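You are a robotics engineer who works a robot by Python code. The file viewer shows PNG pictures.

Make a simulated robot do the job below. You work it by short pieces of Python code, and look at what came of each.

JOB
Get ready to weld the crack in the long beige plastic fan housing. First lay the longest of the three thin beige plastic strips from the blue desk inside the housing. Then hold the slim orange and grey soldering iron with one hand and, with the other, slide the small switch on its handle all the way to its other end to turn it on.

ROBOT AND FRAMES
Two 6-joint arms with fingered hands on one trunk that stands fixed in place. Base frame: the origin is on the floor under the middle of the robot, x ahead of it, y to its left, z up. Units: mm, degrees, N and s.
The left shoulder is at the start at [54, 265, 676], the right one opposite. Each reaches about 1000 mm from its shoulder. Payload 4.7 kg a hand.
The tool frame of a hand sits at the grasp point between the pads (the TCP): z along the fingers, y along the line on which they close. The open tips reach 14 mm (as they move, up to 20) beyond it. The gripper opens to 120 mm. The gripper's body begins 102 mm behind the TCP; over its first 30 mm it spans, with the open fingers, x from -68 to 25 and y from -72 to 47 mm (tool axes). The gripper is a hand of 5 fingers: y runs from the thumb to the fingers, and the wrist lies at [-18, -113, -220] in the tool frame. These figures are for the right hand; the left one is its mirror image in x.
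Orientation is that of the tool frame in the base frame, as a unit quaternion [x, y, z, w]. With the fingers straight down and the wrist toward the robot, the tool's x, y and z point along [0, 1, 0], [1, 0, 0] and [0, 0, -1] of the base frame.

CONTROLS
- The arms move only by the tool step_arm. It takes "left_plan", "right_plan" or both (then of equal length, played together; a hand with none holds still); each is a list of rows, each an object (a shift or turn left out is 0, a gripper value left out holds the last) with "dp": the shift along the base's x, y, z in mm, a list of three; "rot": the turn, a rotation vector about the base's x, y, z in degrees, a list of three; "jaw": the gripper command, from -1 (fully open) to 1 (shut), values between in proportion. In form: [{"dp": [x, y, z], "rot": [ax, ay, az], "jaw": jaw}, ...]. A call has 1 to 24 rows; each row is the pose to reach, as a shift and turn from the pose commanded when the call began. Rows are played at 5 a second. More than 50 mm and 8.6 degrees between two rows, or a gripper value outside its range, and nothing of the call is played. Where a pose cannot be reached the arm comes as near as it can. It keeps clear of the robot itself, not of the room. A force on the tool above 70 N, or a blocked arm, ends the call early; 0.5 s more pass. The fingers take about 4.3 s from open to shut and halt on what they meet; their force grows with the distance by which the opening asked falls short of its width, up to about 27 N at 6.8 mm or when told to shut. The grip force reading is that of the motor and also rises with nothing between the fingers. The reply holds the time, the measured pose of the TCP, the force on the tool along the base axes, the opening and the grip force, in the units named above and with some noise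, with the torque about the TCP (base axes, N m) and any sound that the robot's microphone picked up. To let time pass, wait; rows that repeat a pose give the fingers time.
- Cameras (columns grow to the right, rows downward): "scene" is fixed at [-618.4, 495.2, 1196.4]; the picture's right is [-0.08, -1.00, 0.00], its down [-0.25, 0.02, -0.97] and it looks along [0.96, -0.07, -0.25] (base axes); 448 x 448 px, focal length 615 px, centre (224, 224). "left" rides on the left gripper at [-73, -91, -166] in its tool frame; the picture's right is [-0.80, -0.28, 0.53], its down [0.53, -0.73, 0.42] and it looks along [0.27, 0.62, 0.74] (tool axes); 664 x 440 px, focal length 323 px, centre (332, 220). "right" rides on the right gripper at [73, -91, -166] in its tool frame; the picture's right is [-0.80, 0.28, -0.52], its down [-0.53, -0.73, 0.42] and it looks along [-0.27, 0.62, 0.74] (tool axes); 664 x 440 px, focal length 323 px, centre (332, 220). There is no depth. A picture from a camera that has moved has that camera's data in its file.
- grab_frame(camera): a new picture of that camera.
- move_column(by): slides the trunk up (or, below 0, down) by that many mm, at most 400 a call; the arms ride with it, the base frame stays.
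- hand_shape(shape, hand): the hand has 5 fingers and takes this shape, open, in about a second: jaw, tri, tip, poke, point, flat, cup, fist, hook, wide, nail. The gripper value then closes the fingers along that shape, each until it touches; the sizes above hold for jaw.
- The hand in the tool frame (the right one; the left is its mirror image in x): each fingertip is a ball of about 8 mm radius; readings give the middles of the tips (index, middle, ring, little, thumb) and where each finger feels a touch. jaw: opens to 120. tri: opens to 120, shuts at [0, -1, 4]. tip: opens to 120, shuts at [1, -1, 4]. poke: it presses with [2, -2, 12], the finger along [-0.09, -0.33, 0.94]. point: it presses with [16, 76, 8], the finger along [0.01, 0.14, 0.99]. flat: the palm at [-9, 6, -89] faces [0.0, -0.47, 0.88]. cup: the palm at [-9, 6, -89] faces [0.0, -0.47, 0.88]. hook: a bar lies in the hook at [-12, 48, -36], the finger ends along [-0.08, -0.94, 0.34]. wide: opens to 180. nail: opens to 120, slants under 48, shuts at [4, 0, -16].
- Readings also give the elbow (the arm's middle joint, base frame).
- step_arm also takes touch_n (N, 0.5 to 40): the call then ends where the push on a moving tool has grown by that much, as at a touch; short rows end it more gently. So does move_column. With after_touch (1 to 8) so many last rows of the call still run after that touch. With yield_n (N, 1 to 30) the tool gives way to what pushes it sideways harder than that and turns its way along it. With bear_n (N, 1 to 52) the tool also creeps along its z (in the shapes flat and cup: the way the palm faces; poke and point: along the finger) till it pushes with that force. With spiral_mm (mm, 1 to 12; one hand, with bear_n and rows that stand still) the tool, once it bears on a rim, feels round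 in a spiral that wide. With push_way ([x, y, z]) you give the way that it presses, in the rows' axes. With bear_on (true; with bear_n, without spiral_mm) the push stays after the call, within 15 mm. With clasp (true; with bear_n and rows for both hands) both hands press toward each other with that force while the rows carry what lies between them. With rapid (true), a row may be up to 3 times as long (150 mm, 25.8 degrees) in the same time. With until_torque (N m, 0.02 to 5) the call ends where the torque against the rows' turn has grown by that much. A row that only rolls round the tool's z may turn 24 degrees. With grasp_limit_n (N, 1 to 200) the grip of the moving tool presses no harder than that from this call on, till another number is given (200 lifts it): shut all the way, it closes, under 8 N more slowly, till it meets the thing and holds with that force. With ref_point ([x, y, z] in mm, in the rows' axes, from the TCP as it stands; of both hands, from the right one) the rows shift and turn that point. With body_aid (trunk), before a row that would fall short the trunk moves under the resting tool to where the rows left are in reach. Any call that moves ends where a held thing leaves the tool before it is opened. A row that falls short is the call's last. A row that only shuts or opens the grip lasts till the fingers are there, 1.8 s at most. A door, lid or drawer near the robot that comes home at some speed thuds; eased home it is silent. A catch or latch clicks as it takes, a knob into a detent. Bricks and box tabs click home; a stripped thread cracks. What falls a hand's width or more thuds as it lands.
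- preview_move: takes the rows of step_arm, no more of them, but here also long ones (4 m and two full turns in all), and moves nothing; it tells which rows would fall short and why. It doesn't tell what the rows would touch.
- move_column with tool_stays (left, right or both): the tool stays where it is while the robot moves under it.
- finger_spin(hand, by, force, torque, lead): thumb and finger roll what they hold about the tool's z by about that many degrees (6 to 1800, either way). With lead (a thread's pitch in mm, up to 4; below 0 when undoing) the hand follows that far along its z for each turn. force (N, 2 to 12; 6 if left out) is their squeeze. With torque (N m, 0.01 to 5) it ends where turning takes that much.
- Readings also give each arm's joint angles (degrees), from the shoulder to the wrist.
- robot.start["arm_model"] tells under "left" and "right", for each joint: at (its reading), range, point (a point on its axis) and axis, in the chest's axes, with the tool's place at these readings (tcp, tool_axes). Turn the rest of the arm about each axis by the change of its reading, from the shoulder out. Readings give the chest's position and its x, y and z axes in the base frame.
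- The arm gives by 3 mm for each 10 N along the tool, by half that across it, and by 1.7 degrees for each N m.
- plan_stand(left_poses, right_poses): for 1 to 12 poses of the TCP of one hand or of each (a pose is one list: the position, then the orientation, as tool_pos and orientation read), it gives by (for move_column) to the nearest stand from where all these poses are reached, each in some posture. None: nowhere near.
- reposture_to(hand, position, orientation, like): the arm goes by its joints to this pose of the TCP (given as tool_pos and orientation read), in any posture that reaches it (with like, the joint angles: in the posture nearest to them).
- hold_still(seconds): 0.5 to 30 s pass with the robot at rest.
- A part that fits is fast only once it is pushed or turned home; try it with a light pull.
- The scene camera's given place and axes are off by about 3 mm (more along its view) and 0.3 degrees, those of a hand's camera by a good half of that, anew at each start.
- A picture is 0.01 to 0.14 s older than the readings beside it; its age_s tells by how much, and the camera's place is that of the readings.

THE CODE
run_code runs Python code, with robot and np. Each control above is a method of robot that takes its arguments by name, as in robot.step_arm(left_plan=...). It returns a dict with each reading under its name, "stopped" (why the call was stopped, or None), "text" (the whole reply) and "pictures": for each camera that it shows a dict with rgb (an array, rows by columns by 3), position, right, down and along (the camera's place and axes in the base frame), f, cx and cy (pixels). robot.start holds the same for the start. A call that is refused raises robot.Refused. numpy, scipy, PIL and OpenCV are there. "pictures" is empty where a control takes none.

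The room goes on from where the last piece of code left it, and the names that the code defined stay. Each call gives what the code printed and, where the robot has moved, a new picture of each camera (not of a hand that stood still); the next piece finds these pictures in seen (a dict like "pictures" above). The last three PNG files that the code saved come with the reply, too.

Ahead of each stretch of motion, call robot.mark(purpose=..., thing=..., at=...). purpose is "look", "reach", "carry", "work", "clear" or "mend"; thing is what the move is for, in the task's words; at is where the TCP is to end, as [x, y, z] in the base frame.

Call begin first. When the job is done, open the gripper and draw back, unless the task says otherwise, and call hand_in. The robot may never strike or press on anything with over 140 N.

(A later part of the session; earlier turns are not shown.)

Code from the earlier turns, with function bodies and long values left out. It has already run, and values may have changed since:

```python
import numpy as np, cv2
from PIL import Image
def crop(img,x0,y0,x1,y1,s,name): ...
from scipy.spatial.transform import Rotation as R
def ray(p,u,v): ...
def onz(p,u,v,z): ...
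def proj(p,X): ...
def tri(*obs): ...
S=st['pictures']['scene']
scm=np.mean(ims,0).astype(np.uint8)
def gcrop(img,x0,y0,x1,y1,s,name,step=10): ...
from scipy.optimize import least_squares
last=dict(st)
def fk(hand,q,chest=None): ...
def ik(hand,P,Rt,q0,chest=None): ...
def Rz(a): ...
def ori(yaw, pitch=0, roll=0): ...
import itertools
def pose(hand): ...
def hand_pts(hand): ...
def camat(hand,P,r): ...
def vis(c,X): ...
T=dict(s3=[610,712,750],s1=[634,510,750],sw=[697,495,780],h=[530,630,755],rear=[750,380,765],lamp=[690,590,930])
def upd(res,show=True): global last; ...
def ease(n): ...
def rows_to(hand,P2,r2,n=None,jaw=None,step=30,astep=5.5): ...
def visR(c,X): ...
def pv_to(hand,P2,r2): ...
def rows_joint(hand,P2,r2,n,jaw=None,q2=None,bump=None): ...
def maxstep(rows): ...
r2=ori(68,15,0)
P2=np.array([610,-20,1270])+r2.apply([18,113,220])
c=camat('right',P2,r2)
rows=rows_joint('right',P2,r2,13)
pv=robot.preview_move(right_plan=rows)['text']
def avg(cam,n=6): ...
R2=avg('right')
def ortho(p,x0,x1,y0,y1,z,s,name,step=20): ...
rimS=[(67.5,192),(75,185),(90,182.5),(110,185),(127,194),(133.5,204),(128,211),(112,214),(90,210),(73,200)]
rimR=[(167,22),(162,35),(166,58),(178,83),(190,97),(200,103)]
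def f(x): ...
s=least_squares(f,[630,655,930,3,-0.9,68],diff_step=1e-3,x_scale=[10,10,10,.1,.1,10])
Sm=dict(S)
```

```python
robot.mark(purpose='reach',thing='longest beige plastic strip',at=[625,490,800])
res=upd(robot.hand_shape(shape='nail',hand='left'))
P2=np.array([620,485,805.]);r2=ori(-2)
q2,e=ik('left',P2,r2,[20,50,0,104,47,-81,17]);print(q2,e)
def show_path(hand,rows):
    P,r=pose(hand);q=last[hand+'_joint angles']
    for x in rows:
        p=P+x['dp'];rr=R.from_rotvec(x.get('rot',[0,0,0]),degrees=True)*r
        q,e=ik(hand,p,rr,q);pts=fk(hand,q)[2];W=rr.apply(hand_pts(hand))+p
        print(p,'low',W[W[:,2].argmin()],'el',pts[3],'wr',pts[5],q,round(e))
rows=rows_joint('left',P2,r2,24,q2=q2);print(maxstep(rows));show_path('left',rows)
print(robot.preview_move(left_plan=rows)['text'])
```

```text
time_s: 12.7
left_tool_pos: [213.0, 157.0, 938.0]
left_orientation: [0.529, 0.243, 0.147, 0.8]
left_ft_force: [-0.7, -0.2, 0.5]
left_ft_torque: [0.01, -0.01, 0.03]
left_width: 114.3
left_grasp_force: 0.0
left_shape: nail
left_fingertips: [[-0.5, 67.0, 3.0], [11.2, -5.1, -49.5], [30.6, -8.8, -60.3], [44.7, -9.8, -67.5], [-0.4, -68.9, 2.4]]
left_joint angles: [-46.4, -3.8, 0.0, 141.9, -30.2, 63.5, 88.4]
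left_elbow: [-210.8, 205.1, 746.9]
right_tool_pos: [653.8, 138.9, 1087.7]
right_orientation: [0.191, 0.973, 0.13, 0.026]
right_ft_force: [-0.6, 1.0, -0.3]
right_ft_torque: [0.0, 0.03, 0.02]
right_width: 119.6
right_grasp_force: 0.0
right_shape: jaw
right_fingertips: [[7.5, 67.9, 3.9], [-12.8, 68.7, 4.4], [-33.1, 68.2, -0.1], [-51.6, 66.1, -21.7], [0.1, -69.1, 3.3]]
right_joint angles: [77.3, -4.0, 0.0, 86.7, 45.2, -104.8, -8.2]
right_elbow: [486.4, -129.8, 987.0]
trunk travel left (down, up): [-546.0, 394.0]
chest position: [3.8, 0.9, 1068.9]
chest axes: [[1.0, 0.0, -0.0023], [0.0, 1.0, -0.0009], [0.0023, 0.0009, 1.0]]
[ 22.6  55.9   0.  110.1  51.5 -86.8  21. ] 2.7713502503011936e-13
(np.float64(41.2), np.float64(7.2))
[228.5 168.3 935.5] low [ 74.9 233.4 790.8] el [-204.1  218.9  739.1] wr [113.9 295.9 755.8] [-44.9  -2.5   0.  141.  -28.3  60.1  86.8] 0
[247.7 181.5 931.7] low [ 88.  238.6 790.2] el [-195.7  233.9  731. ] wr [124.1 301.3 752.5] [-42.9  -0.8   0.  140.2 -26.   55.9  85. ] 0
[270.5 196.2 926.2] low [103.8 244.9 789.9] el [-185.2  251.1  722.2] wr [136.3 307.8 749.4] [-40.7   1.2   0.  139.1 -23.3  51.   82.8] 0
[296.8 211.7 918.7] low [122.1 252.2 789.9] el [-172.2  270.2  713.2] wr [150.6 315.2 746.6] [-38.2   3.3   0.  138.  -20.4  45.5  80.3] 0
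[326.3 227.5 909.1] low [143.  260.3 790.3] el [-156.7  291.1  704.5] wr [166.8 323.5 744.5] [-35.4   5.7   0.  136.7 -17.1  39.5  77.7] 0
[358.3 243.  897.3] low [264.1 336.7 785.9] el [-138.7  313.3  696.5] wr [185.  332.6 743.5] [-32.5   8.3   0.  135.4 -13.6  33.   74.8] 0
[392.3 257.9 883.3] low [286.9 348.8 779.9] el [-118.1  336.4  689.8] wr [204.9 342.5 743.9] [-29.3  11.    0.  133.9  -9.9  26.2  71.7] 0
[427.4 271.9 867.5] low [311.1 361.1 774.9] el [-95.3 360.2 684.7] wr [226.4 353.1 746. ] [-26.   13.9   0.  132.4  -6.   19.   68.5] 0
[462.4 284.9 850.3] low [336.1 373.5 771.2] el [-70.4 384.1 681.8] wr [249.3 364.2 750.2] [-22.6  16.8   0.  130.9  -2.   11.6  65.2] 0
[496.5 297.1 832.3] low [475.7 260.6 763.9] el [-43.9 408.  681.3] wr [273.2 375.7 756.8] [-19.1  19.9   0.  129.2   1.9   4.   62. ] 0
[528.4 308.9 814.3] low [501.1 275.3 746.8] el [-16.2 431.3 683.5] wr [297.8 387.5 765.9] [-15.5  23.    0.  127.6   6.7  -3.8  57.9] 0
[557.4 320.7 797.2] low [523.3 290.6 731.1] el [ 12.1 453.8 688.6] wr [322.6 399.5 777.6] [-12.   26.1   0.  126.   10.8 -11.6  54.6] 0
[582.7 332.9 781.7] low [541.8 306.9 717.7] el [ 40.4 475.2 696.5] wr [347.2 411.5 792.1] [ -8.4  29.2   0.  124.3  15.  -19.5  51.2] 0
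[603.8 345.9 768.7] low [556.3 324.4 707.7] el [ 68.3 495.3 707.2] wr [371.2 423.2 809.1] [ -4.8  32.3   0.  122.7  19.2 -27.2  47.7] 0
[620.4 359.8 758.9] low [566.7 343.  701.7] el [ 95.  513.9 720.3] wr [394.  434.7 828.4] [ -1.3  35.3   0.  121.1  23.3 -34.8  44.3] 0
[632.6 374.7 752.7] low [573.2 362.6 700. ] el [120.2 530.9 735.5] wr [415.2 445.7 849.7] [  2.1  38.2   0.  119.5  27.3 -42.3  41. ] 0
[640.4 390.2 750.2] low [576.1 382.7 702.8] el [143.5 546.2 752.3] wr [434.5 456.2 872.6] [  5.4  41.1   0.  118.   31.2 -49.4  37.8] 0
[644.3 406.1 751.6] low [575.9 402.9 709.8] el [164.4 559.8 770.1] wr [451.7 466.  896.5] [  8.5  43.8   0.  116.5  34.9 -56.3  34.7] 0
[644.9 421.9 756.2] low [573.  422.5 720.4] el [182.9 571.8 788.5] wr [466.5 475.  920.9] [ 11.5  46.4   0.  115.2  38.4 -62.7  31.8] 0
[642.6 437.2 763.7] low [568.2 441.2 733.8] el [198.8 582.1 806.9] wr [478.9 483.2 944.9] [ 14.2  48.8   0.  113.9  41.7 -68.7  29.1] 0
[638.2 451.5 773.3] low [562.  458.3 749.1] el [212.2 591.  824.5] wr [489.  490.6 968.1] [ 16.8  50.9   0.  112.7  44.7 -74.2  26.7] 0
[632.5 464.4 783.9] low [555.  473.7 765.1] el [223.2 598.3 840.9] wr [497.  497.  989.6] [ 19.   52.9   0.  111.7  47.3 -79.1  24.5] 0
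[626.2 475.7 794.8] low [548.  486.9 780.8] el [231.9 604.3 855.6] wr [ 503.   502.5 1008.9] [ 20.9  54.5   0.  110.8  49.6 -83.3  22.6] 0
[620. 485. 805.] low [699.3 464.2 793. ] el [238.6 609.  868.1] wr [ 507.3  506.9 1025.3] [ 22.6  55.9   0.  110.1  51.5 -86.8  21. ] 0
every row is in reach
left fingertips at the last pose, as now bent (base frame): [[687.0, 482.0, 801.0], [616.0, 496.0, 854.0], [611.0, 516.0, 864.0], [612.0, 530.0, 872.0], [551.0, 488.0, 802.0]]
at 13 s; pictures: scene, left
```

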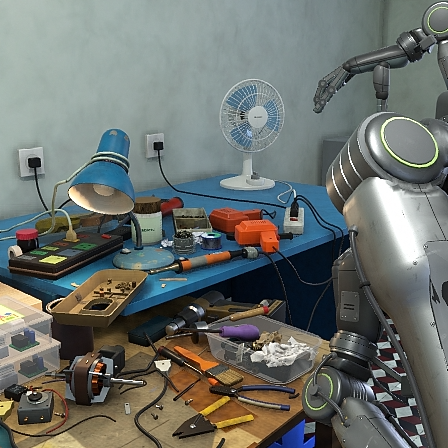

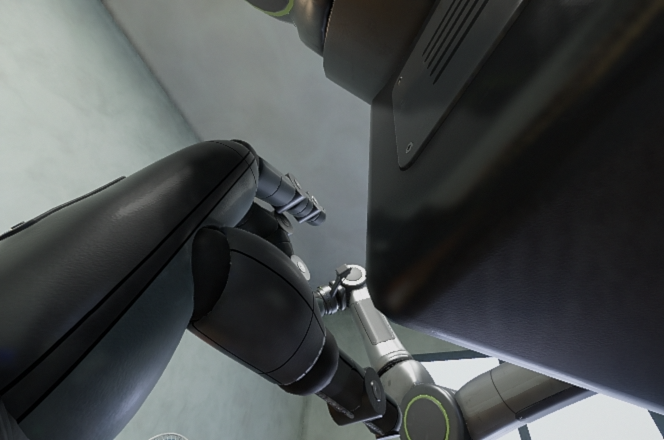

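```python
ch=np.array([4,1,1219.])
for nm,h,P,r in [('strip','left',[633,503,755],ori(-2)),('place','left',[434,650,765],ori(-16)),('place hi','left',[434,650,810],ori(-16)),('iron','left',[733,407,768],ori(34)),('hold','left',[600,130,950],ori(-60)),('hold2','left',[620,100,930],ori(-50))]:
    q,e=ik(h,np.array(P),r,[20,40,0,100,30,-70,0],ch)
    print(nm,q,round(e,1),fk(h,q,ch)[2][[3,5]].ravel())
for j1 in (45,60,72):
    for j2 in (-6,-9,-12,-15):
        q=[j1,j2,0,70,40,-70,0];p,rr,pts,_=fk('right',q)
        t=robot.preview_move(right_plan=rows_joint('right',p,rr,12,q2=np.array(q)))['text'].split('\n')[0]
        print(j1,j2,pts[5]+[0,0,150],t[:130])
        if not t.startswith('every'):break
```

```text
strip [ 13.2  40.6   0.   93.5  38.8 -68.4   4.6] 0.0 [199.  539.3 912.7 520.3 524.9 975.3]
place [-18.   70.7   0.   95.7  84.9 -39.8 -24.3] 0.0 [  18.2  669.  1081.7  329.9  698.6  985.3]
place hi [-21.2  78.7   0.   99.4  89.7 -36.1 -20.8] 0.0 [  21.3  684.7 1139.4  329.9  698.6 1030.3]
iron [ 29.1  19.4   0.   85.6  -2.7 -84.6  37.7] 0.0 [319.2 387.8 885.9 628.9 358.5 988.3]
hold [  38.1    9.8    0.   113.1   45.2 -115.   -20.2] 0.6 [ 373.3  305.4  908.6  558.9  237.8 1169.9]
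hold2 [  37.2    2.5    0.   111.4   30.5 -112.8  -19.1] 0.0 [ 361.6  253.6  896.2  560.8  198.5 1150.3]
45 -6 [ 689.7  -91.6 1027.2] every row is in reach
45 -9 [ 680.9  -63.2 1027.6] every row is in reach
45 -12 [ 671.1  -35.1 1029.2] every row is in reach
45 -15 [ 660.4   -7.4 1031.9] right hand would fall short: row 11, 12 (row 11: the arm would meet the robot's body; short by 9.0 mm and 1.0 degrees; the last po
60 -6 [ 708.5  -42.9 1184.8] every row is in reach
60 -9 [ 697.7  -15.2 1182.8] every row is in reach
60 -12 [ 685.8   12.  1181.6] every row is in reach
60 -15 [ 672.6   38.7 1181.3] every row is in reach
72 -6 [ 692.3   -4.  1311. ] every row is in reach
72 -9 [ 680.5   23.  1306.7] every row is in reach
72 -12 [ 667.3   49.5 1303. ] every row is in reach
72 -15 [ 652.9   75.4 1299.9] right hand would fall short: row 12 (row 12: the arm would meet the robot's body; short by 5.0 mm and 1.0 degrees; the last pose i
at 13 s; pictures: scene
```

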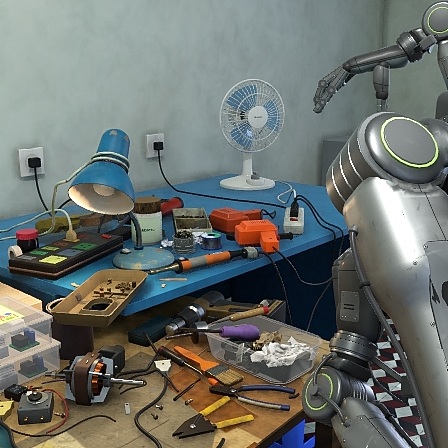

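```python
res=upd(robot.move_column(by=150),False)
P2=np.array([624,490,795.]);r2=ori(-2)
q2,e=ik('left',P2,r2,[20,50,0,104,47,-81,17]);print(q2,e)
rows=rows_joint('left',P2,r2,22,q2=q2,jaw=0.66);print(maxstep(rows));show_path('left',rows)
print(robot.preview_move(left_plan=rows)['text'])
R3=avg('right')
_=ortho(R3,360,700,440,780,750,3,'a.png')
```

```text
[ 13.7  42.7   0.  100.2  39.3 -73.8   9.3] 2.3761924547827264e-13
(np.float64(47.0), np.float64(7.8))
[ 230.5  169.6 1081.6] low [ 75.7 233.4 937.6] el [-203.8  217.8  888.1] wr [113.9 296.3 902.5] [-44.8  -2.9   0.  140.6 -28.6  60.2  86.5] 0
[ 252.   183.4 1074.2] low [ 89.8 237.6 934.6] el [-195.5  231.1  880.1] wr [124.1 301.3 896.9] [-42.9  -1.4   0.  139.3 -26.4  55.8  84. ] 0
[ 277.6  199.  1064.2] low [106.8 242.8 931.3] el [-185.   246.5  871.4] wr [136.3 307.2 890.8] [-40.7   0.3   0.  137.8 -23.9  50.8  81.1] 0
[ 306.7  215.7 1051. ] low [126.7 249.  927.7] el [-172.3  263.7  862.3] wr [150.6 314.1 884.7] [-38.3   2.2   0.  136.1 -21.   45.2  77.9] 0
[ 338.9  233.  1034.6] low [244.6 327.3 923.8] el [-157.2  282.4  853.3] wr [167.  322.  878.9] [-35.6   4.3   0.  134.2 -17.9  39.   74.4] 0
[ 373.4  250.4 1014.9] low [266.  339.9 912.3] el [-139.8  302.3  844.8] wr [185.3 330.8 873.9] [-32.7   6.6   0.  132.2 -14.6  32.3  70.5] 0
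[409.1 267.5 992. ] low [288.8 353.  900.9] el [-120.   323.   837.3] wr [205.4 340.6 869.9] [-29.6   9.    0.  130.1 -11.   25.3  66.5] 0
[444.9 284.1 966.6] low [312.8 366.4 890.2] el [-98.2 344.3 831.2] wr [227.3 351.2 867.3] [-26.4  11.5   0.  127.9  -7.3  18.   62.3] 0
[479.7 300.1 939.3] low [462.7 266.2 868.6] el [-74.6 365.6 826.9] wr [250.5 362.6 866.6] [-23.1  14.1   0.  125.6  -3.6  10.4  58. ] 0
[512.4 315.8 911.2] low [488.2 284.6 841.4] el [-49.6 386.8 824.6] wr [274.9 374.7 867.9] [-19.7  16.7   0.  123.3  -0.2   2.7  54.1] 0
[541.8 331.4 883.5] low [510.1 303.5 815.3] el [-23.5 407.5 824.5] wr [300.1 387.4 871.5] [-16.3  19.3   0.  120.9   4.8  -5.1  48.5] 0
[567.4 347.1 857.4] low [528.  323.1 791.8] el [  3.1 427.4 826.8] wr [325.6 400.4 877.5] [-12.9  22.    0.  118.6   8.6 -12.9  44.3] 0
[588.6 363.2 834. ] low [541.6 343.4 772. ] el [ 29.6 446.3 831.4] wr [351.  413.7 886. ] [ -9.6  24.6   0.  116.3  12.4 -20.6  39.9] 0
[605.3 379.5 814.1] low [551.2 364.2 756.8] el [ 55.6 464.  838.1] wr [375.8 427.1 896.7] [ -6.3  27.2   0.  114.   16.2 -28.2  35.6] 0
[617.5 396.1 798.6] low [557.1 385.2 746.9] el [ 80.6 480.3 846.8] wr [399.6 440.3 909.5] [ -3.1  29.7   0.  111.8  19.9 -35.5  31.4] 0
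[625.7 412.6 787.7] low [559.9 406.1 742.2] el [104.1 495.2 856.9] wr [422.  453.1 924. ] [  0.   32.    0.  109.7  23.5 -42.6  27.3] 0
[630.4 428.7 781.4] low [560.2 426.4 742.5] el [125.8 508.6 868.2] wr [442.6 465.4 939.8] [  2.9  34.3   0.  107.7  26.8 -49.2  23.5] 0
[632.2 444.  779.1] low [558.7 445.5 747. ] el [145.4 520.4 880.1] wr [461.1 477.  956.2] [  5.6  36.4   0.  105.8  30.  -55.4  20. ] 0
[631.8 458.  780.3] low [555.9 463.  754.7] el [162.7 530.7 892. ] wr [477.3 487.5 972.6] [  8.1  38.3   0.  104.1  32.8 -61.   16.7] 0
[629.8 470.5 784. ] low [552.4 478.6 764.4] el [177.5 539.4 903.5] wr [491.  497.  988.4] [ 10.2  40.    0.  102.6  35.3 -66.   13.8] 0
[627.  481.3 789.3] low [548.8 491.9 774.9] el [189.8 546.6 914.1] wr [ 502.4  505.2 1002.9] [ 12.1  41.5   0.  101.3  37.5 -70.3  11.4] 0
[624. 490. 795.] low [703.3 469.2 783. ] el [199.5 552.2 923.1] wr [ 511.3  511.9 1015.3] [ 13.7  42.7   0.  100.2  39.3 -73.8   9.3] 0
every row is in reach
left fingertips at the last pose, as now bent (base frame): [[692.0, 486.0, 793.0], [620.0, 500.0, 852.0], [616.0, 520.0, 861.0], [615.0, 533.0, 869.0], [555.0, 492.0, 794.0]]
at 15 s; pictures: scene, right, left, a.png
```

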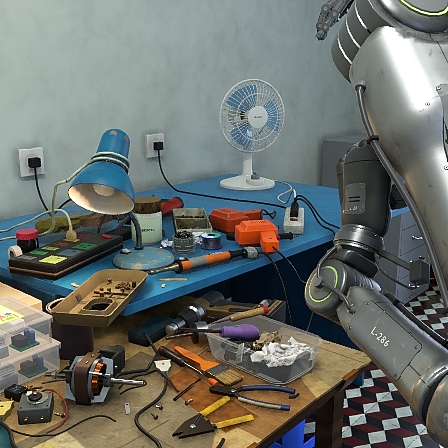

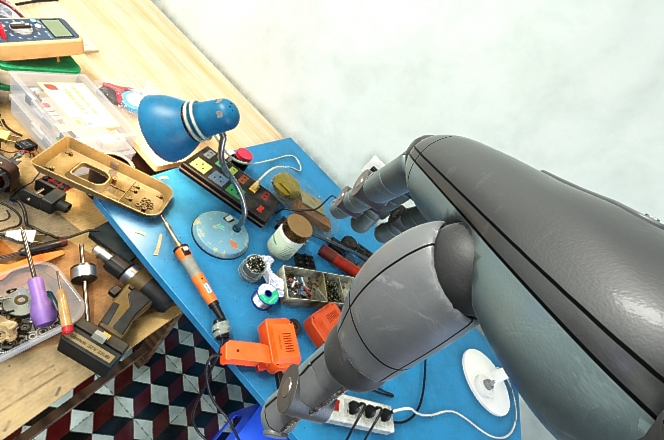

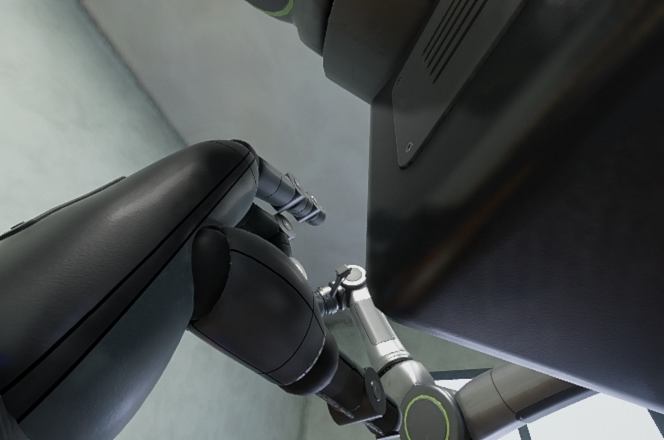

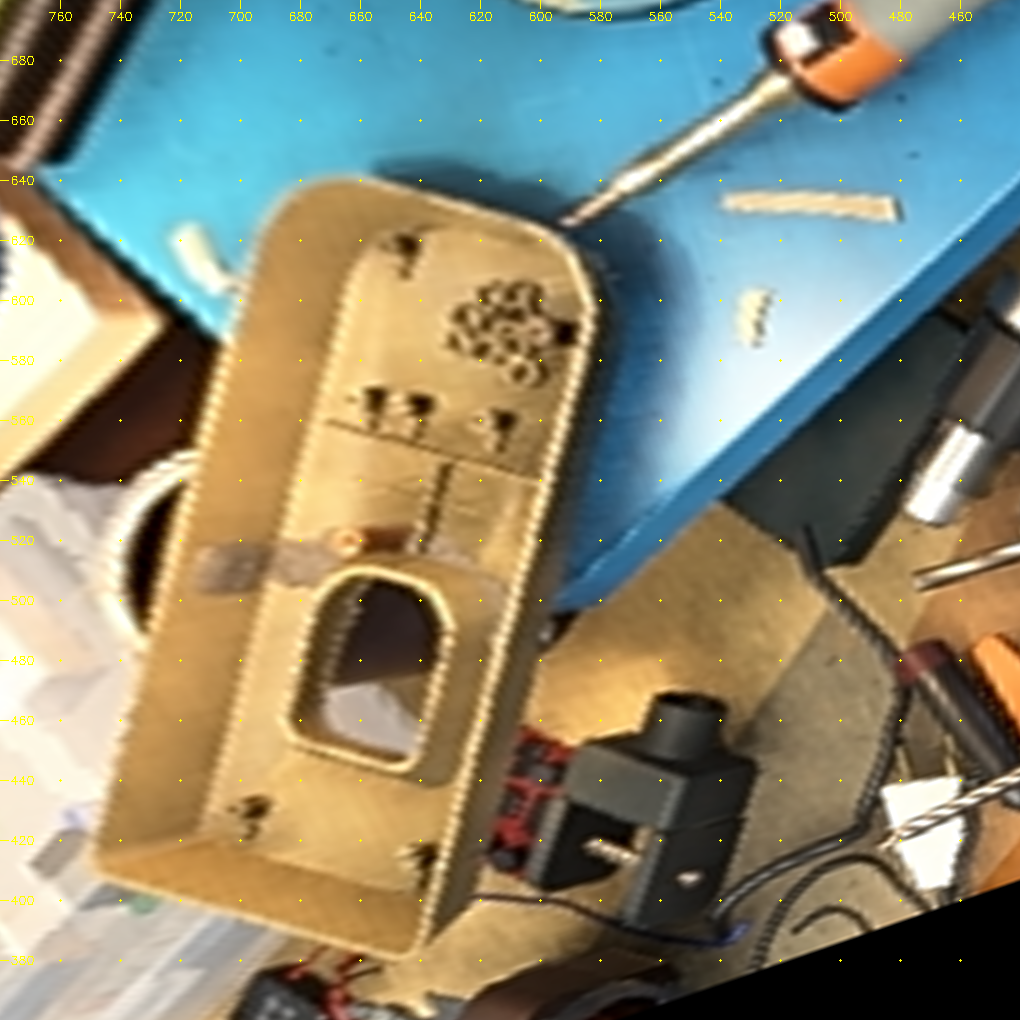

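```python
P2=np.array([626,492,790.]);r2=ori(-2)
q2,e=ik('left',P2,r2,[20,50,0,104,47,-81,17])
rows=rows_joint('left',P2,r2,23,q2=q2,jaw=0.66,bump=[3,0,0,12,0,0,0]);print(maxstep(rows))
P,r=pose('left');zs=[round(P[2]+x['dp'][2]) for x in rows];print(zs)
pv=robot.preview_move(left_plan=rows)['text'];print(pv)
if pv.startswith('every row') and min(zs)>=788 and maxstep(rows)[1]<8.6:
    robot.mark(purpose='reach',thing='longest beige plastic strip',at=P2.tolist())
    res=upd(robot.step_arm(left_plan=rows))
```

```text
(np.float64(42.5), np.float64(8.5))
[1089, 1091, 1093, 1094, 1093, 1090, 1085, 1076, 1063, 1046, 1025, 999, 971, 941, 910, 882, 856, 834, 817, 805, 797, 792, 790]
every row is in reach
left fingertips at the last pose, as now bent (base frame): [[694.0, 488.0, 788.0], [622.0, 502.0, 847.0], [618.0, 522.0, 856.0], [617.0, 535.0, 864.0], [557.0, 494.0, 789.0]]
time_s: 20.6
left_tool_pos: [626.2, 491.5, 788.6]
left_orientation: [0.721, 0.693, -0.001, 0.002]
left_ft_force: [-1.1, 0.6, -0.6]
left_ft_torque: [-0.02, 0.01, 0.0]
left_width: 20.6
left_grasp_force: 0.0
left_shape: nail
left_fingertips: [[-2.6, 18.5, -14.9], [11.2, -4.7, -55.2], [29.7, -8.8, -65.9], [43.8, -10.4, -73.3], [-2.5, -20.1, -15.8]]
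left_joint angles: [13.4, 42.8, 0.0, 99.8, 39.8, -72.9, 8.8]
left_elbow: [194.6, 550.6, 921.9]
right_tool_pos: [654.0, 139.6, 1238.2]
right_orientation: [0.191, 0.973, 0.13, 0.026]
right_ft_force: [0.4, -1.0, 0.9]
right_ft_torque: [0.01, 0.01, -0.02]
right_width: 119.6
right_grasp_force: 0.0
right_shape: jaw
right_fingertips: [[7.5, 67.9, 3.9], [-12.8, 68.7, 4.4], [-33.1, 68.2, -0.1], [-51.6, 66.1, -21.7], [0.1, -69.1, 3.3]]
right_joint angles: [77.2, -3.9, 0.0, 87.6, 45.4, -105.2, -7.8]
right_elbow: [488.8, -132.6, 1139.4]
left joints allow a turn about the tool's z of: [110.0, -80.0]
trunk travel left (down, up): [-696.0, 244.0]
chest position: [4.5, 3.4, 1218.2]
chest axes: [[1.0, 0.0, -0.0043], [0.0, 1.0, -0.0023], [0.0043, 0.0023, 1.0]]
at 21 s; pictures: scene, left
```

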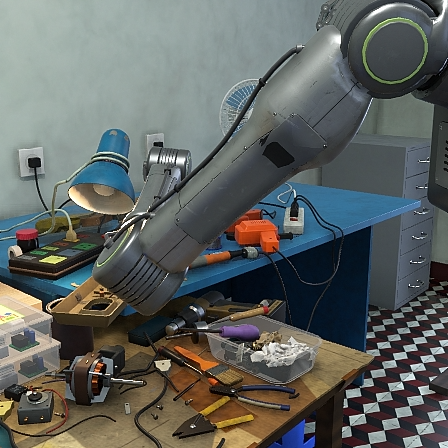

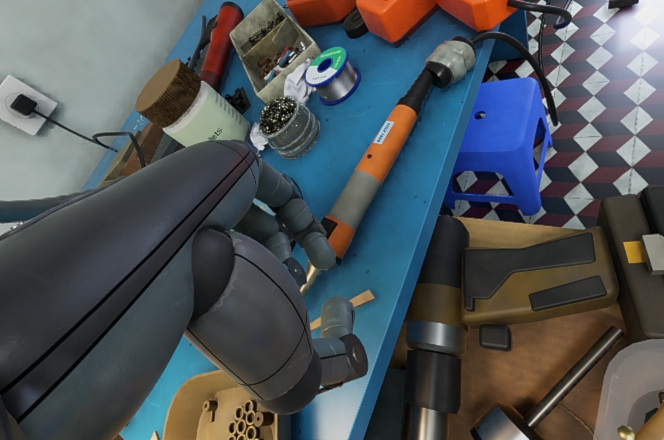

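```python
L1=avg('left');R4=avg('right')
gcrop(L1['rgb'],260,200,420,400,6,'a.png')
_=ortho(L1,580,720,440,580,750,7,'b.png',10)
gcrop(R4['rgb'],0,60,260,300,4,'c.png',20)
print(tri((L1,371.5,294.5),(R2,178,211),(S,186.5,279)),onz(L1,371.5,294.5,750))
print('dot',tri((L1,369.5,157),(S,208.7,253.7),(R2,230.8,237.3)))
P,r=pose('left')
for t in last['left_fingertips']:print(P+r.apply(t),proj(L1,P+r.apply(t)),proj(R4,P+r.apply(t)))
```

```text
(array([631.6, 482.2, 748.9]), [2.0, 1.7, 1.1]) [630.2 483.6 750. ]
dot (array([720.8, 429.5, 774.9]), [3.0, 2.7, 1.9])
[644.6 488.2 803.5] [318.8 255.7] [170.1 239.6]
[621.9 503.1 843.7] [262.9 279.5] [165. 219.]
[618.5 521.8 854.4] [219.5 299.2] [166.2 208.1]
[617.4 536.  861.7] [185.6 312.6] [167.8 200.4]
[606.  489.9 804.4] [336.  312.6] [149.3 234.1]
at 21 s; pictures: a.png, b.png, c.png
```

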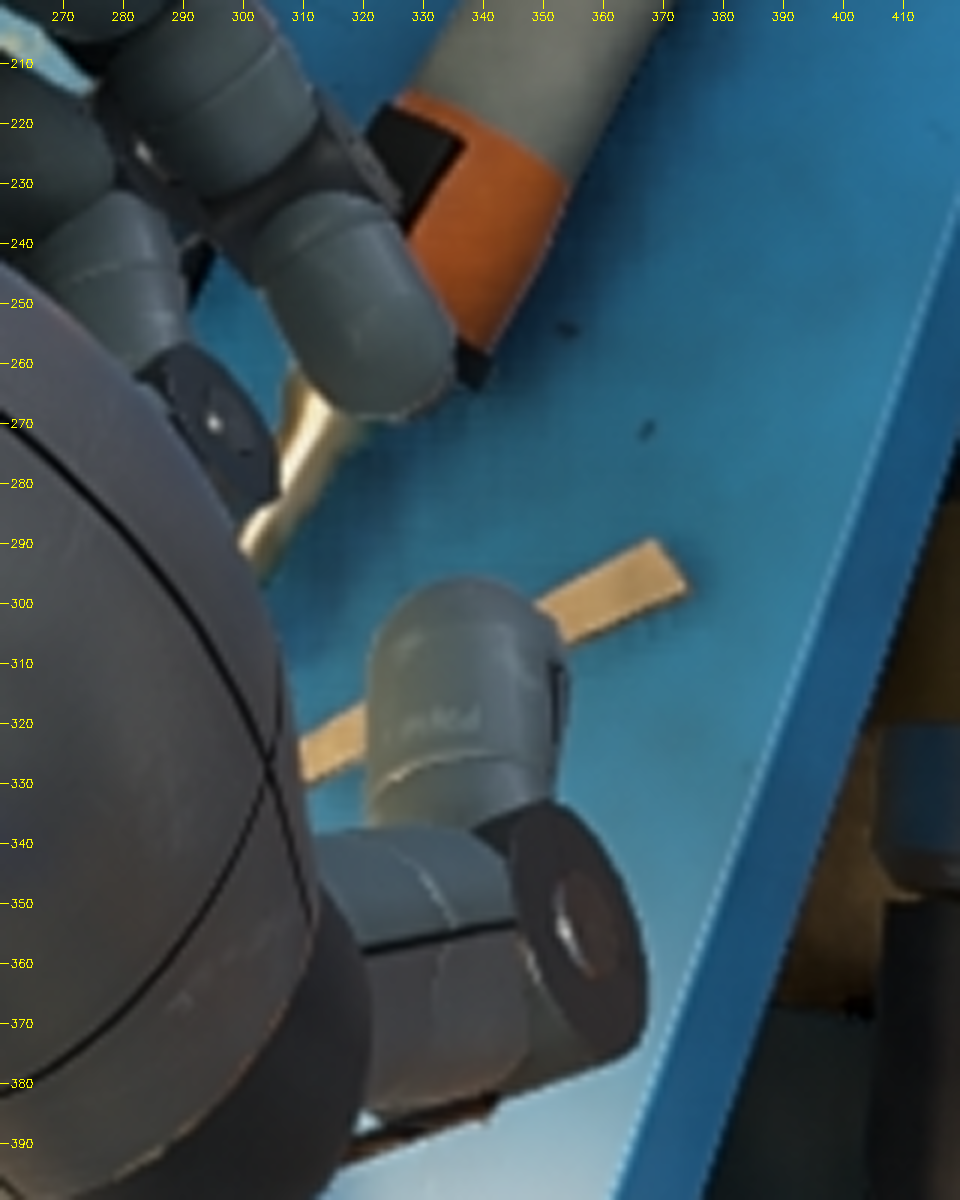

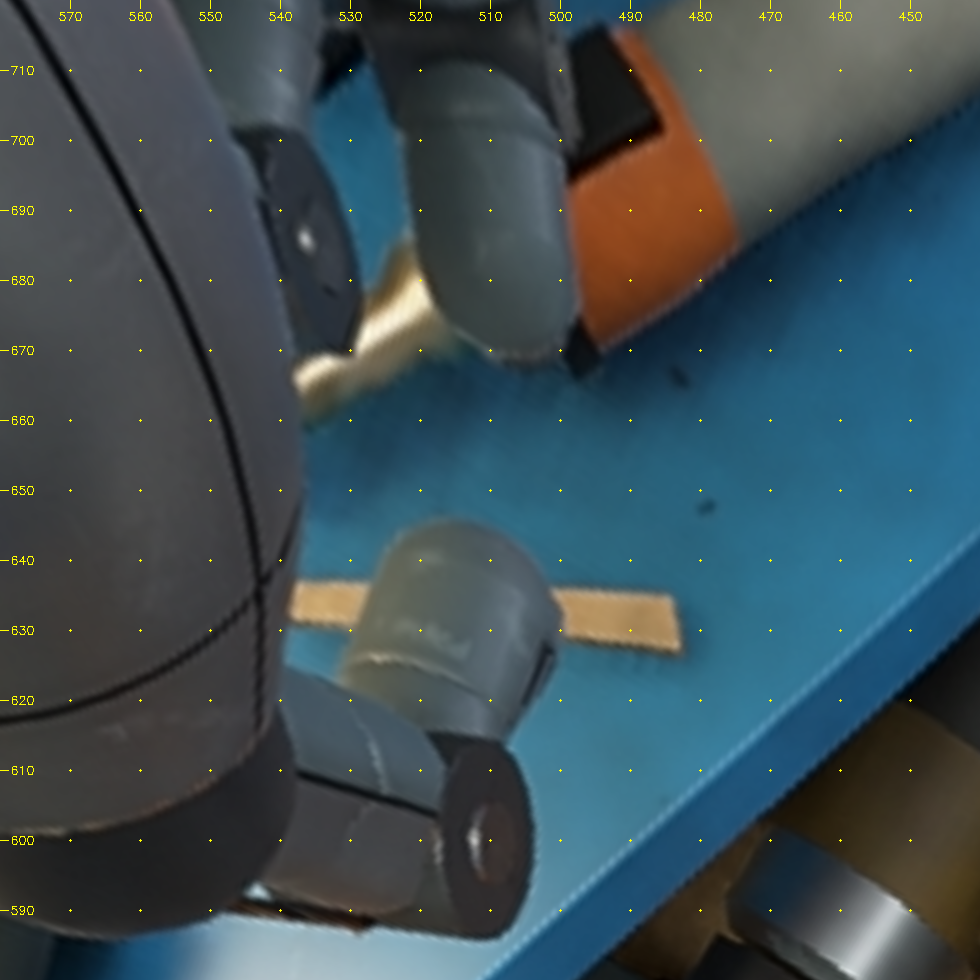

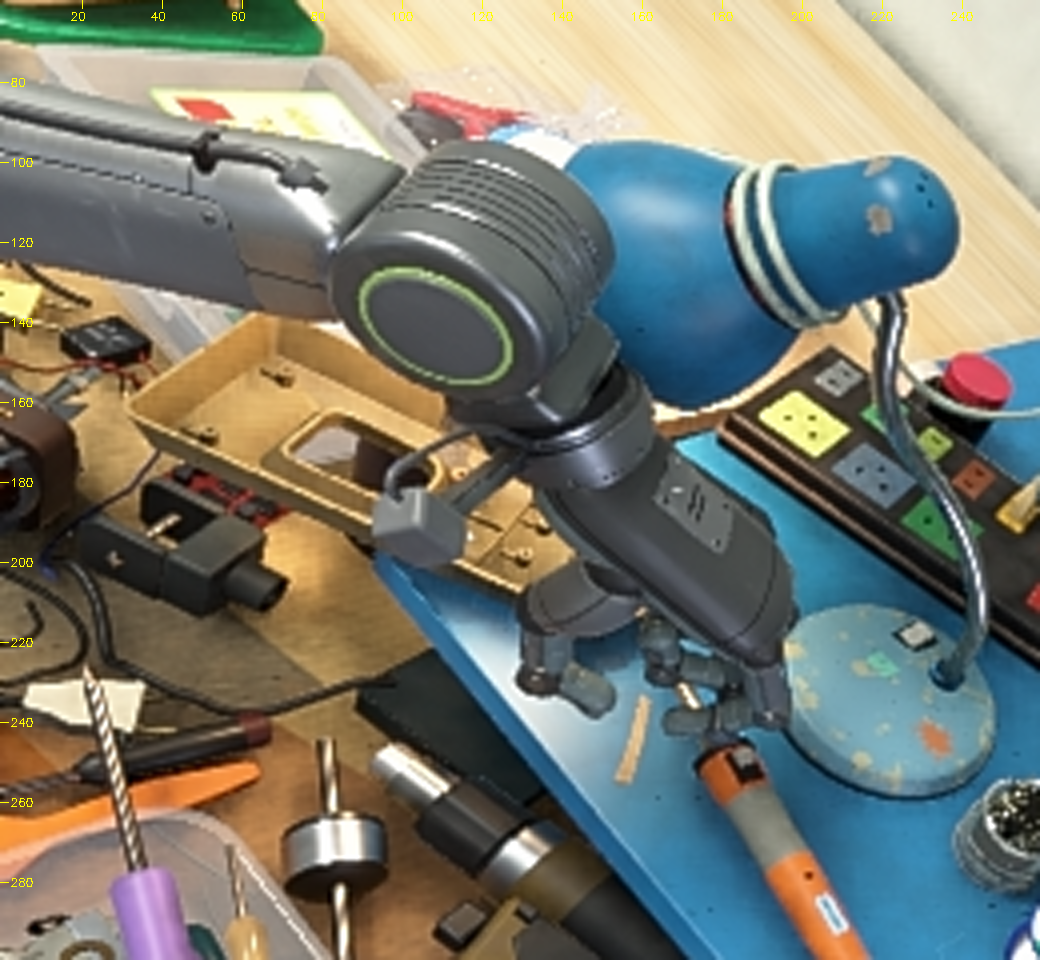

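```python
def gam(im,g=0.6): return np.clip((im/255.)**g*255,0,255).astype(np.uint8)
gcrop(gam(L1['rgb']),220,130,370,300,6,'a.png')
gcrop(gam(R4['rgb'],0.7),120,190,220,270,12,'b.png',5)
gcrop(gam(L1['rgb'],0.8),300,20,500,280,4,'c.png',10)
```

```text
at 21 s; pictures: a.png, b.png, c.png
```

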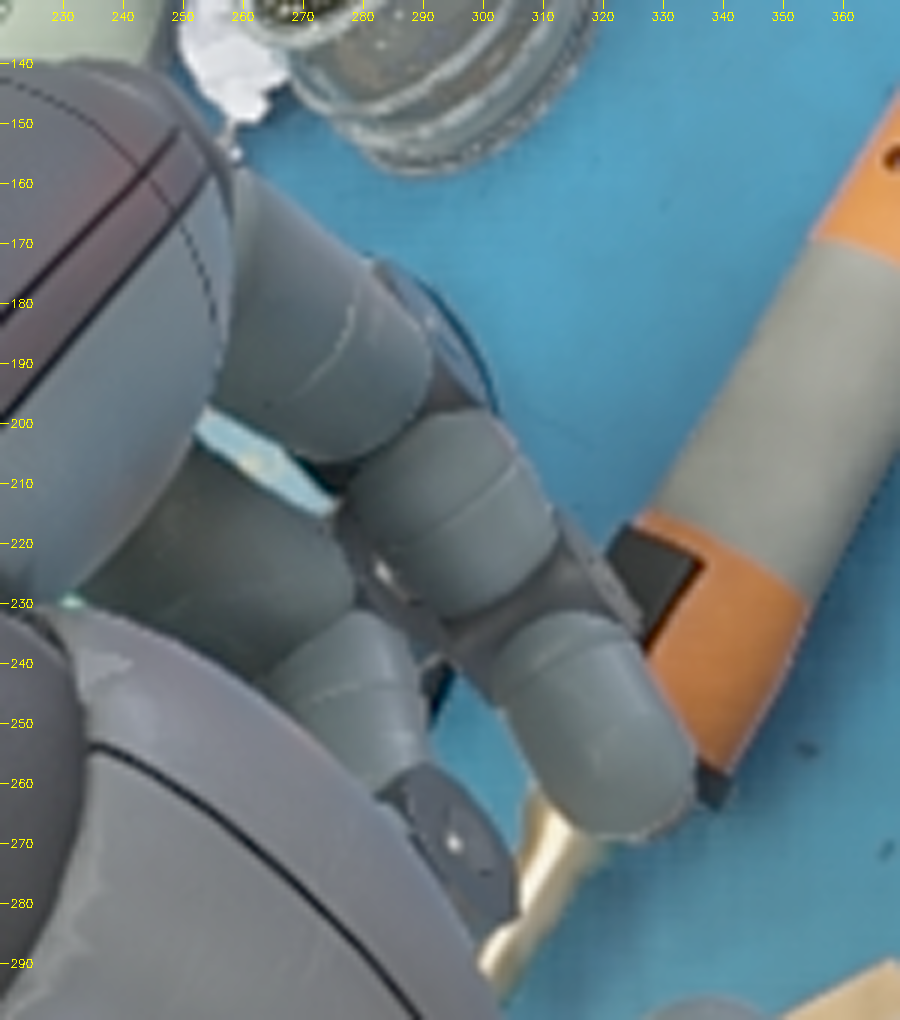

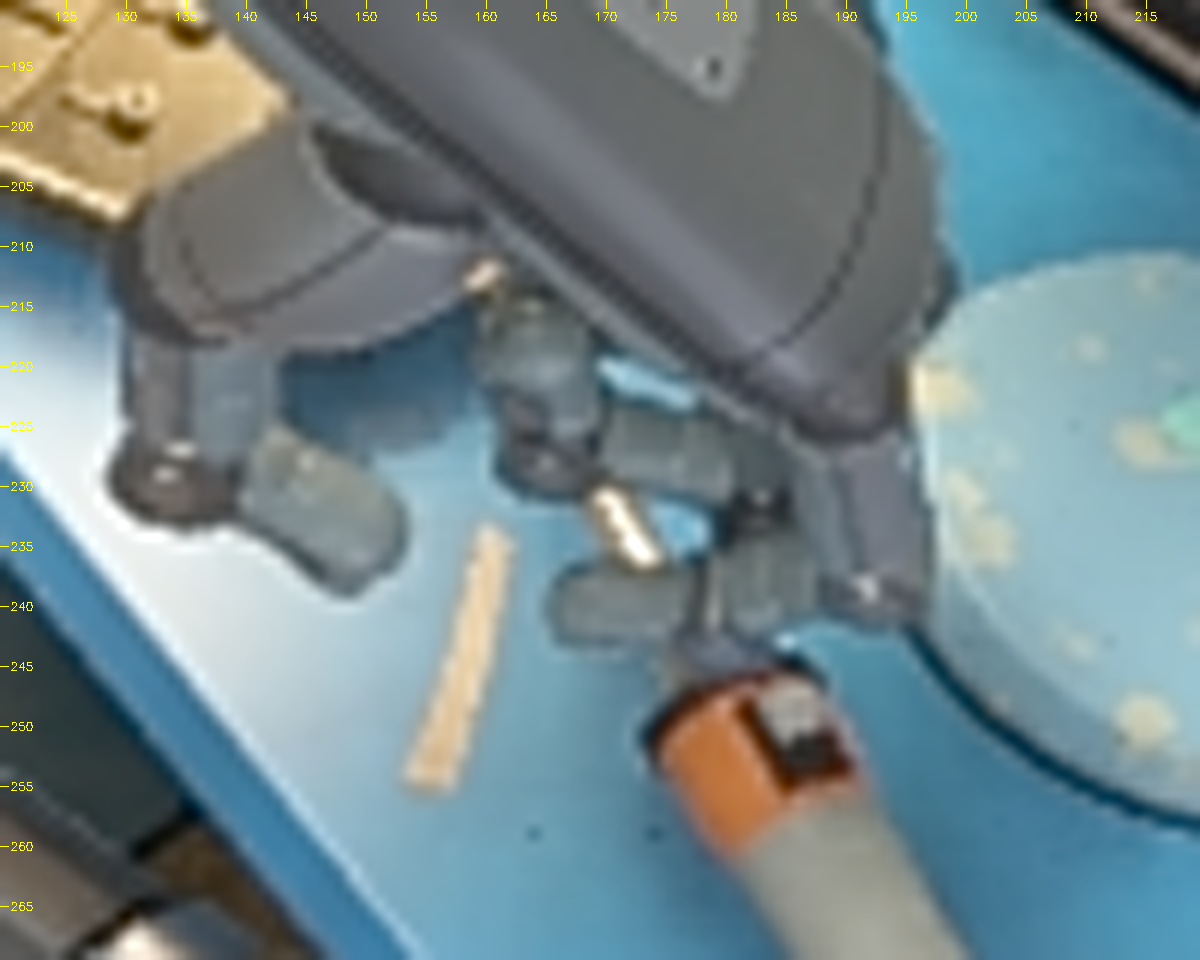

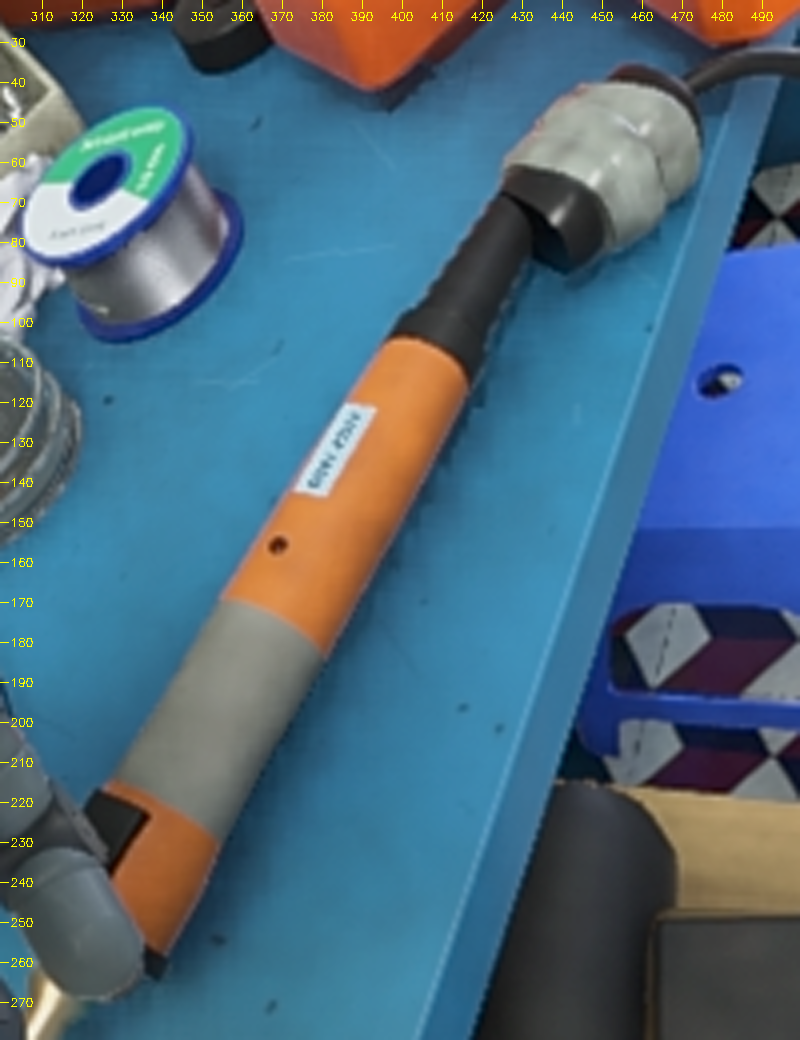

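```python
P,r=pose('left')
def onplane(p,u,v,p0,n):
    o,d=ray(p,u,v);return o+d*((p0-o)@n)/(d@n)
nx=r.apply([1,0,0])
for nm,a,b in [('ball',(319,254),(168.8,239.8)),('dip',(319.5,225),(179.5,244)),('pip',(292,184),(192,239.5)),('thumb ip',(354,356),(134,229.5)),('tball',(337,312),(148,233.5))]:
    X,e=tri((L1,*a),(R4,*b));print(nm,r.inv().apply(X-P),e,r.inv().apply(onplane(R4,*b,P+nx*(-3 if 'ball' in nm else -12),nx)-P))
# iron axis and radii
for nm,a,b in [('end',((396.5,105),(416.5,118)),(243,264.5)),('mid',((355,170),(381.5,184)),(224,235)),('front',((325,215),(354,229)),(213,215))]:
    m=np.mean(a,0);X,e=tri((L1,*m),(R2,*b));X2=onz(L1,*m,764)
    d1=ray(L1,*a[0])[1];d2=ray(L1,*a[1])[1]
    print(nm,X,e,X2,onz(R2,*b,764),np.arccos(d1@d2)*np.linalg.norm(X2-L1['position']))
print('tip',tri((R2,183,169),(R4,159.5,212.5)),onz(R2,183,169,764),'shaft',tri((R2,189,178.5),(S,150.5,271.5)))
print('specks',tri((L1,354,254.3),(R4,174,259)),tri((L1,367.3,271),(R4,164,259)),tri((L1,367.3,271),(R2,188,216)))
```

```text
ball [ -5.7  16.1 -18.5] [0.9, 0.9] [ -3.   16.4 -13.8]
dip [-10.7  36.5 -18.1] [0.4, 0.4] [-12.   36.3 -20.4]
pip [-13.7  52.6 -45.2] [0.6, 0.6] [-12.   53.1 -44. ]
thumb ip [ -9.3 -47.8 -26.4] [0.2, 0.2] [-12.  -47.8 -29.9]
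tball [ -5.9 -22.9 -21.1] [0.3, 0.3] [ -3.  -22.7 -17.1]
end [751.8 385.2 758.9] [0.1, 0.1] [746.  386.2 764. ] [749.6 381.6 764. ] 19.79451379292904
mid [714.4 441.5 760.2] [0.1, 0.1] [711.  441.2 764. ] [712.8 438.1 764. ] 23.992188566546382
front [689.8 478.8 764.4] [0.3, 0.3] [689.8 478.7 764. ] [690.2 479.4 764. ] 25.32288790807128
tip (array([627.7, 610.2, 736.5]), [3.0, 3.0]) [625.5 577.7 764. ] shaft (array([639.3, 557.4, 765.1]), [1.4, 1.4])
specks (array([669.3, 484.4, 745.6]), [0.1, 0.1]) (array([650.3, 480.3, 745.2]), [0.2, 0.2]) (array([652. , 481.1, 741.8]), [0.4, 0.4])
at 21 s; pictures: none, as the robot has not moved
```

```python
for nm,a,b in [('mid dip',(295,270),(165,228)),('mid pip',(283,224),(183,231))]:
    X,e=tri((L1,*a),(R4,*b));print(nm,r.inv().apply(X-P),e,r.inv().apply(onplane(L1,*a,P+nx*3,nx)-P))
for nm,a in [('dip',(319.5,225)),('pip',(292,184))]: print(nm,r.inv().apply(onplane(L1,*a,P+nx*-12,nx)-P))
A0=np.array([689.8,478.8,764]);AX=np.array([-0.52,0.854,0])
def iron_r(s): return np.interp(s,[-115,-45,0,24,25,31,32,45,115],[10,12,12.7,13,15,15,7,3.5,2.5])
def seg(a,b,n=6): return [np.array(a)+(np.array(b)-a)*t for t in np.linspace(0,1,n)]
def clear_iron(X,rad):
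    ss=np.arange(-115,115,1.);best=1e9
    s=(X-A0)@AX;d=np.linalg.norm(X-A0-s*AX)
    best=np.min(np.hypot(np.maximum(d-iron_r(ss),0),s-ss))
    return min(best,np.linalg.norm(X-[680.6,492,777])-6)-rad
for yaw,roll,yp,op in itertools.product((-20,-30,-35),(0,6),(492,),(20.6,28)):
    rr=ori(yaw,0,roll);o=(op-20.6)/2
    ball=np.array([632.3,yp,758])+17*ori(yaw).apply([0,1,0])
    p=ball-rr.apply([-2.6,18.5+o,-15])
    F=dict(idx=seg([-2.6,18.5+o,-15],[-3,38+o,-19])+seg([-3,38+o,-19],[-4,54+o/2,-44]),mid=seg([11,2,-33],[12,32,-32]),ring=seg([30,-2,-43],[31,28,-39]),lit=seg([44,-3,-53],[48,20,-50]))
    print(yaw,roll,op,p,{k:round(min(clear_iron(p+rr.apply(x),8.5) for x in v),1) for k,v in F.items()},'wrist',p+rr.apply([18,-113,-220]))
```

```text
mid dip [  1.6   0.9 -40.2] [0.3, 0.3] [  3.    2.8 -37.2]
mid pip [  2.3  33.2 -42.3] [1.9, 1.9] [  3.   36.1 -37.6]
dip [-12.   34.4 -20.2]
pip [-12.   57.6 -40.5]
-20 0 20.6 [631.8 495.  743. ] {'idx': np.float64(-3.3), 'mid': np.float64(-7.3), 'ring': np.float64(2.4), 'lit': np.float64(18.3)} wrist [531.8 550.5 963. ]
-20 0 28 [628.3 496.2 743. ] {'idx': np.float64(-2.9), 'mid': np.float64(-5.6), 'ring': np.float64(5.2), 'lit': np.float64(18.0)} wrist [528.3 551.8 963. ]
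-20 6 20.6 [632.3 496.4 743.4] {'idx': np.float64(-2.4), 'mid': np.float64(-5.3), 'ring': np.float64(2.4), 'lit': np.float64(22.7)} wrist [524.4 530.3 964. ]
-20 6 28 [628.8 497.7 743.4] {'idx': np.float64(-2.2), 'mid': np.float64(-3.6), 'ring': np.float64(5.0), 'lit': np.float64(22.5)} wrist [520.9 531.5 964. ]
-30 0 20.6 [632.3 495.  743. ] {'idx': np.float64(2.5), 'mid': np.float64(-3.5), 'ring': np.float64(-4.2), 'lit': np.float64(15.8)} wrist [543.4 567.1 963. ]
-30 0 28 [629.1 496.9 743. ] {'idx': np.float64(2.8), 'mid': np.float64(-3.6), 'ring': np.float64(-1.5), 'lit': np.float64(17.9)} wrist [540.2 568.9 963. ]
-30 6 20.6 [633.1 496.3 743.4] {'idx': np.float64(3.5), 'mid': np.float64(-1.3), 'ring': np.float64(-1.8), 'lit': np.float64(17.3)} wrist [532.7 548.4 964. ]
-30 6 28 [629.9 498.2 743.4] {'idx': np.float64(3.6), 'mid': np.float64(-1.3), 'ring': np.float64(-0.1), 'lit': np.float64(19.2)} wrist [529.5 550.3 964. ]
-35 0 20.6 [632.6 495.  743. ] {'idx': np.float64(5.8), 'mid': np.float64(-1.5), 'ring': np.float64(-5.5), 'lit': np.float64(12.6)} wrist [550.3 574.5 963. ]
-35 0 28 [629.5 497.1 743. ] {'idx': np.float64(5.9), 'mid': np.float64(-1.8), 'ring': np.float64(-4.3), 'lit': np.float64(14.6)} wrist [547.3 576.7 963. ]
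-35 6 20.6 [633.5 496.3 743.4] {'idx': np.float64(6.6), 'mid': np.float64(0.7), 'ring': np.float64(-1.9), 'lit': np.float64(14.8)} wrist [538.  556.9 964. ]
-35 6 28 [630.4 498.4 743.4] {'idx': np.float64(6.8), 'mid': np.float64(0.5), 'ring': np.float64(-1.4), 'lit': np.float64(16.5)} wrist [534.9 559.  964. ]
at 21 s; pictures: none, as the robot has not moved
```

```python
r2=ori(-2,-5,3);P2=np.array([597,510,784.])
rows=rows_to('left',P2,r2,6,jaw=0.067)
robot.mark(purpose='reach',thing='longest beige plastic strip',at=P2.tolist())
res=upd(robot.step_arm(left_plan=rows))
def tips(hand):
    P,r=pose(hand);return P+r.apply(last[hand+'_fingertips'])
print(tips('left'))
L2=avg('left');R5=avg('right')
gcrop(gam(L2['rgb']),260,180,420,400,5,'a.png')
_=ortho(L2,560,700,440,580,751,7,'b.png',10)
gcrop(gam(R5['rgb'],0.7),100,170,220,280,9,'c.png')
```

```text
time_s: 22.5
left_tool_pos: [597.7, 510.9, 786.0]
left_orientation: [0.717, 0.695, -0.015, -0.051]
left_ft_force: [-0.9, -0.1, -0.6]
left_ft_torque: [-0.01, 0.01, 0.04]
left_width: 55.7
left_grasp_force: 0.1
left_shape: nail
left_fingertips: [[0.6, 37.1, -8.7], [11.2, -4.7, -55.2], [29.7, -8.8, -65.9], [43.8, -10.4, -73.3], [-0.1, -36.7, -10.1]]
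left_joint angles: [12.3, 44.5, 0.0, 101.6, 39.1, -78.7, 8.9]
left_elbow: [185.2, 564.7, 932.2]
right_tool_pos: [654.2, 139.7, 1238.1]
right_orientation: [0.191, 0.973, 0.13, 0.026]
right_ft_force: [0.0, 0.3, 0.6]
right_ft_torque: [0.03, 0.03, -0.03]
right_width: 119.6
right_grasp_force: 0.0
right_shape: jaw
right_fingertips: [[7.5, 67.9, 3.9], [-12.8, 68.7, 4.4], [-33.1, 68.2, -0.1], [-51.6, 66.1, -21.7], [0.1, -69.1, 3.3]]
right_joint angles: [77.2, -3.9, 0.0, 87.5, 45.4, -105.1, -7.8]
right_elbow: [488.8, -132.6, 1139.4]
left joints allow a turn about the tool's z of: [100.0, -80.0]
trunk travel left (down, up): [-696.0, 244.0]
chest position: [4.5, 3.5, 1218.2]
chest axes: [[1.0, 0.0, -0.0043], [0.0, 1.0, -0.0024], [0.0043, 0.0024, 1.0]]
[[635.4 510.  791.2]
 [598.5 519.3 841.9]
 [596.  537.4 853.8]
 [595.6 551.1 862. ]
 [562.1 511.3 799.5]]
at 22 s; pictures: scene, left, a.png, b.png, c.png
```

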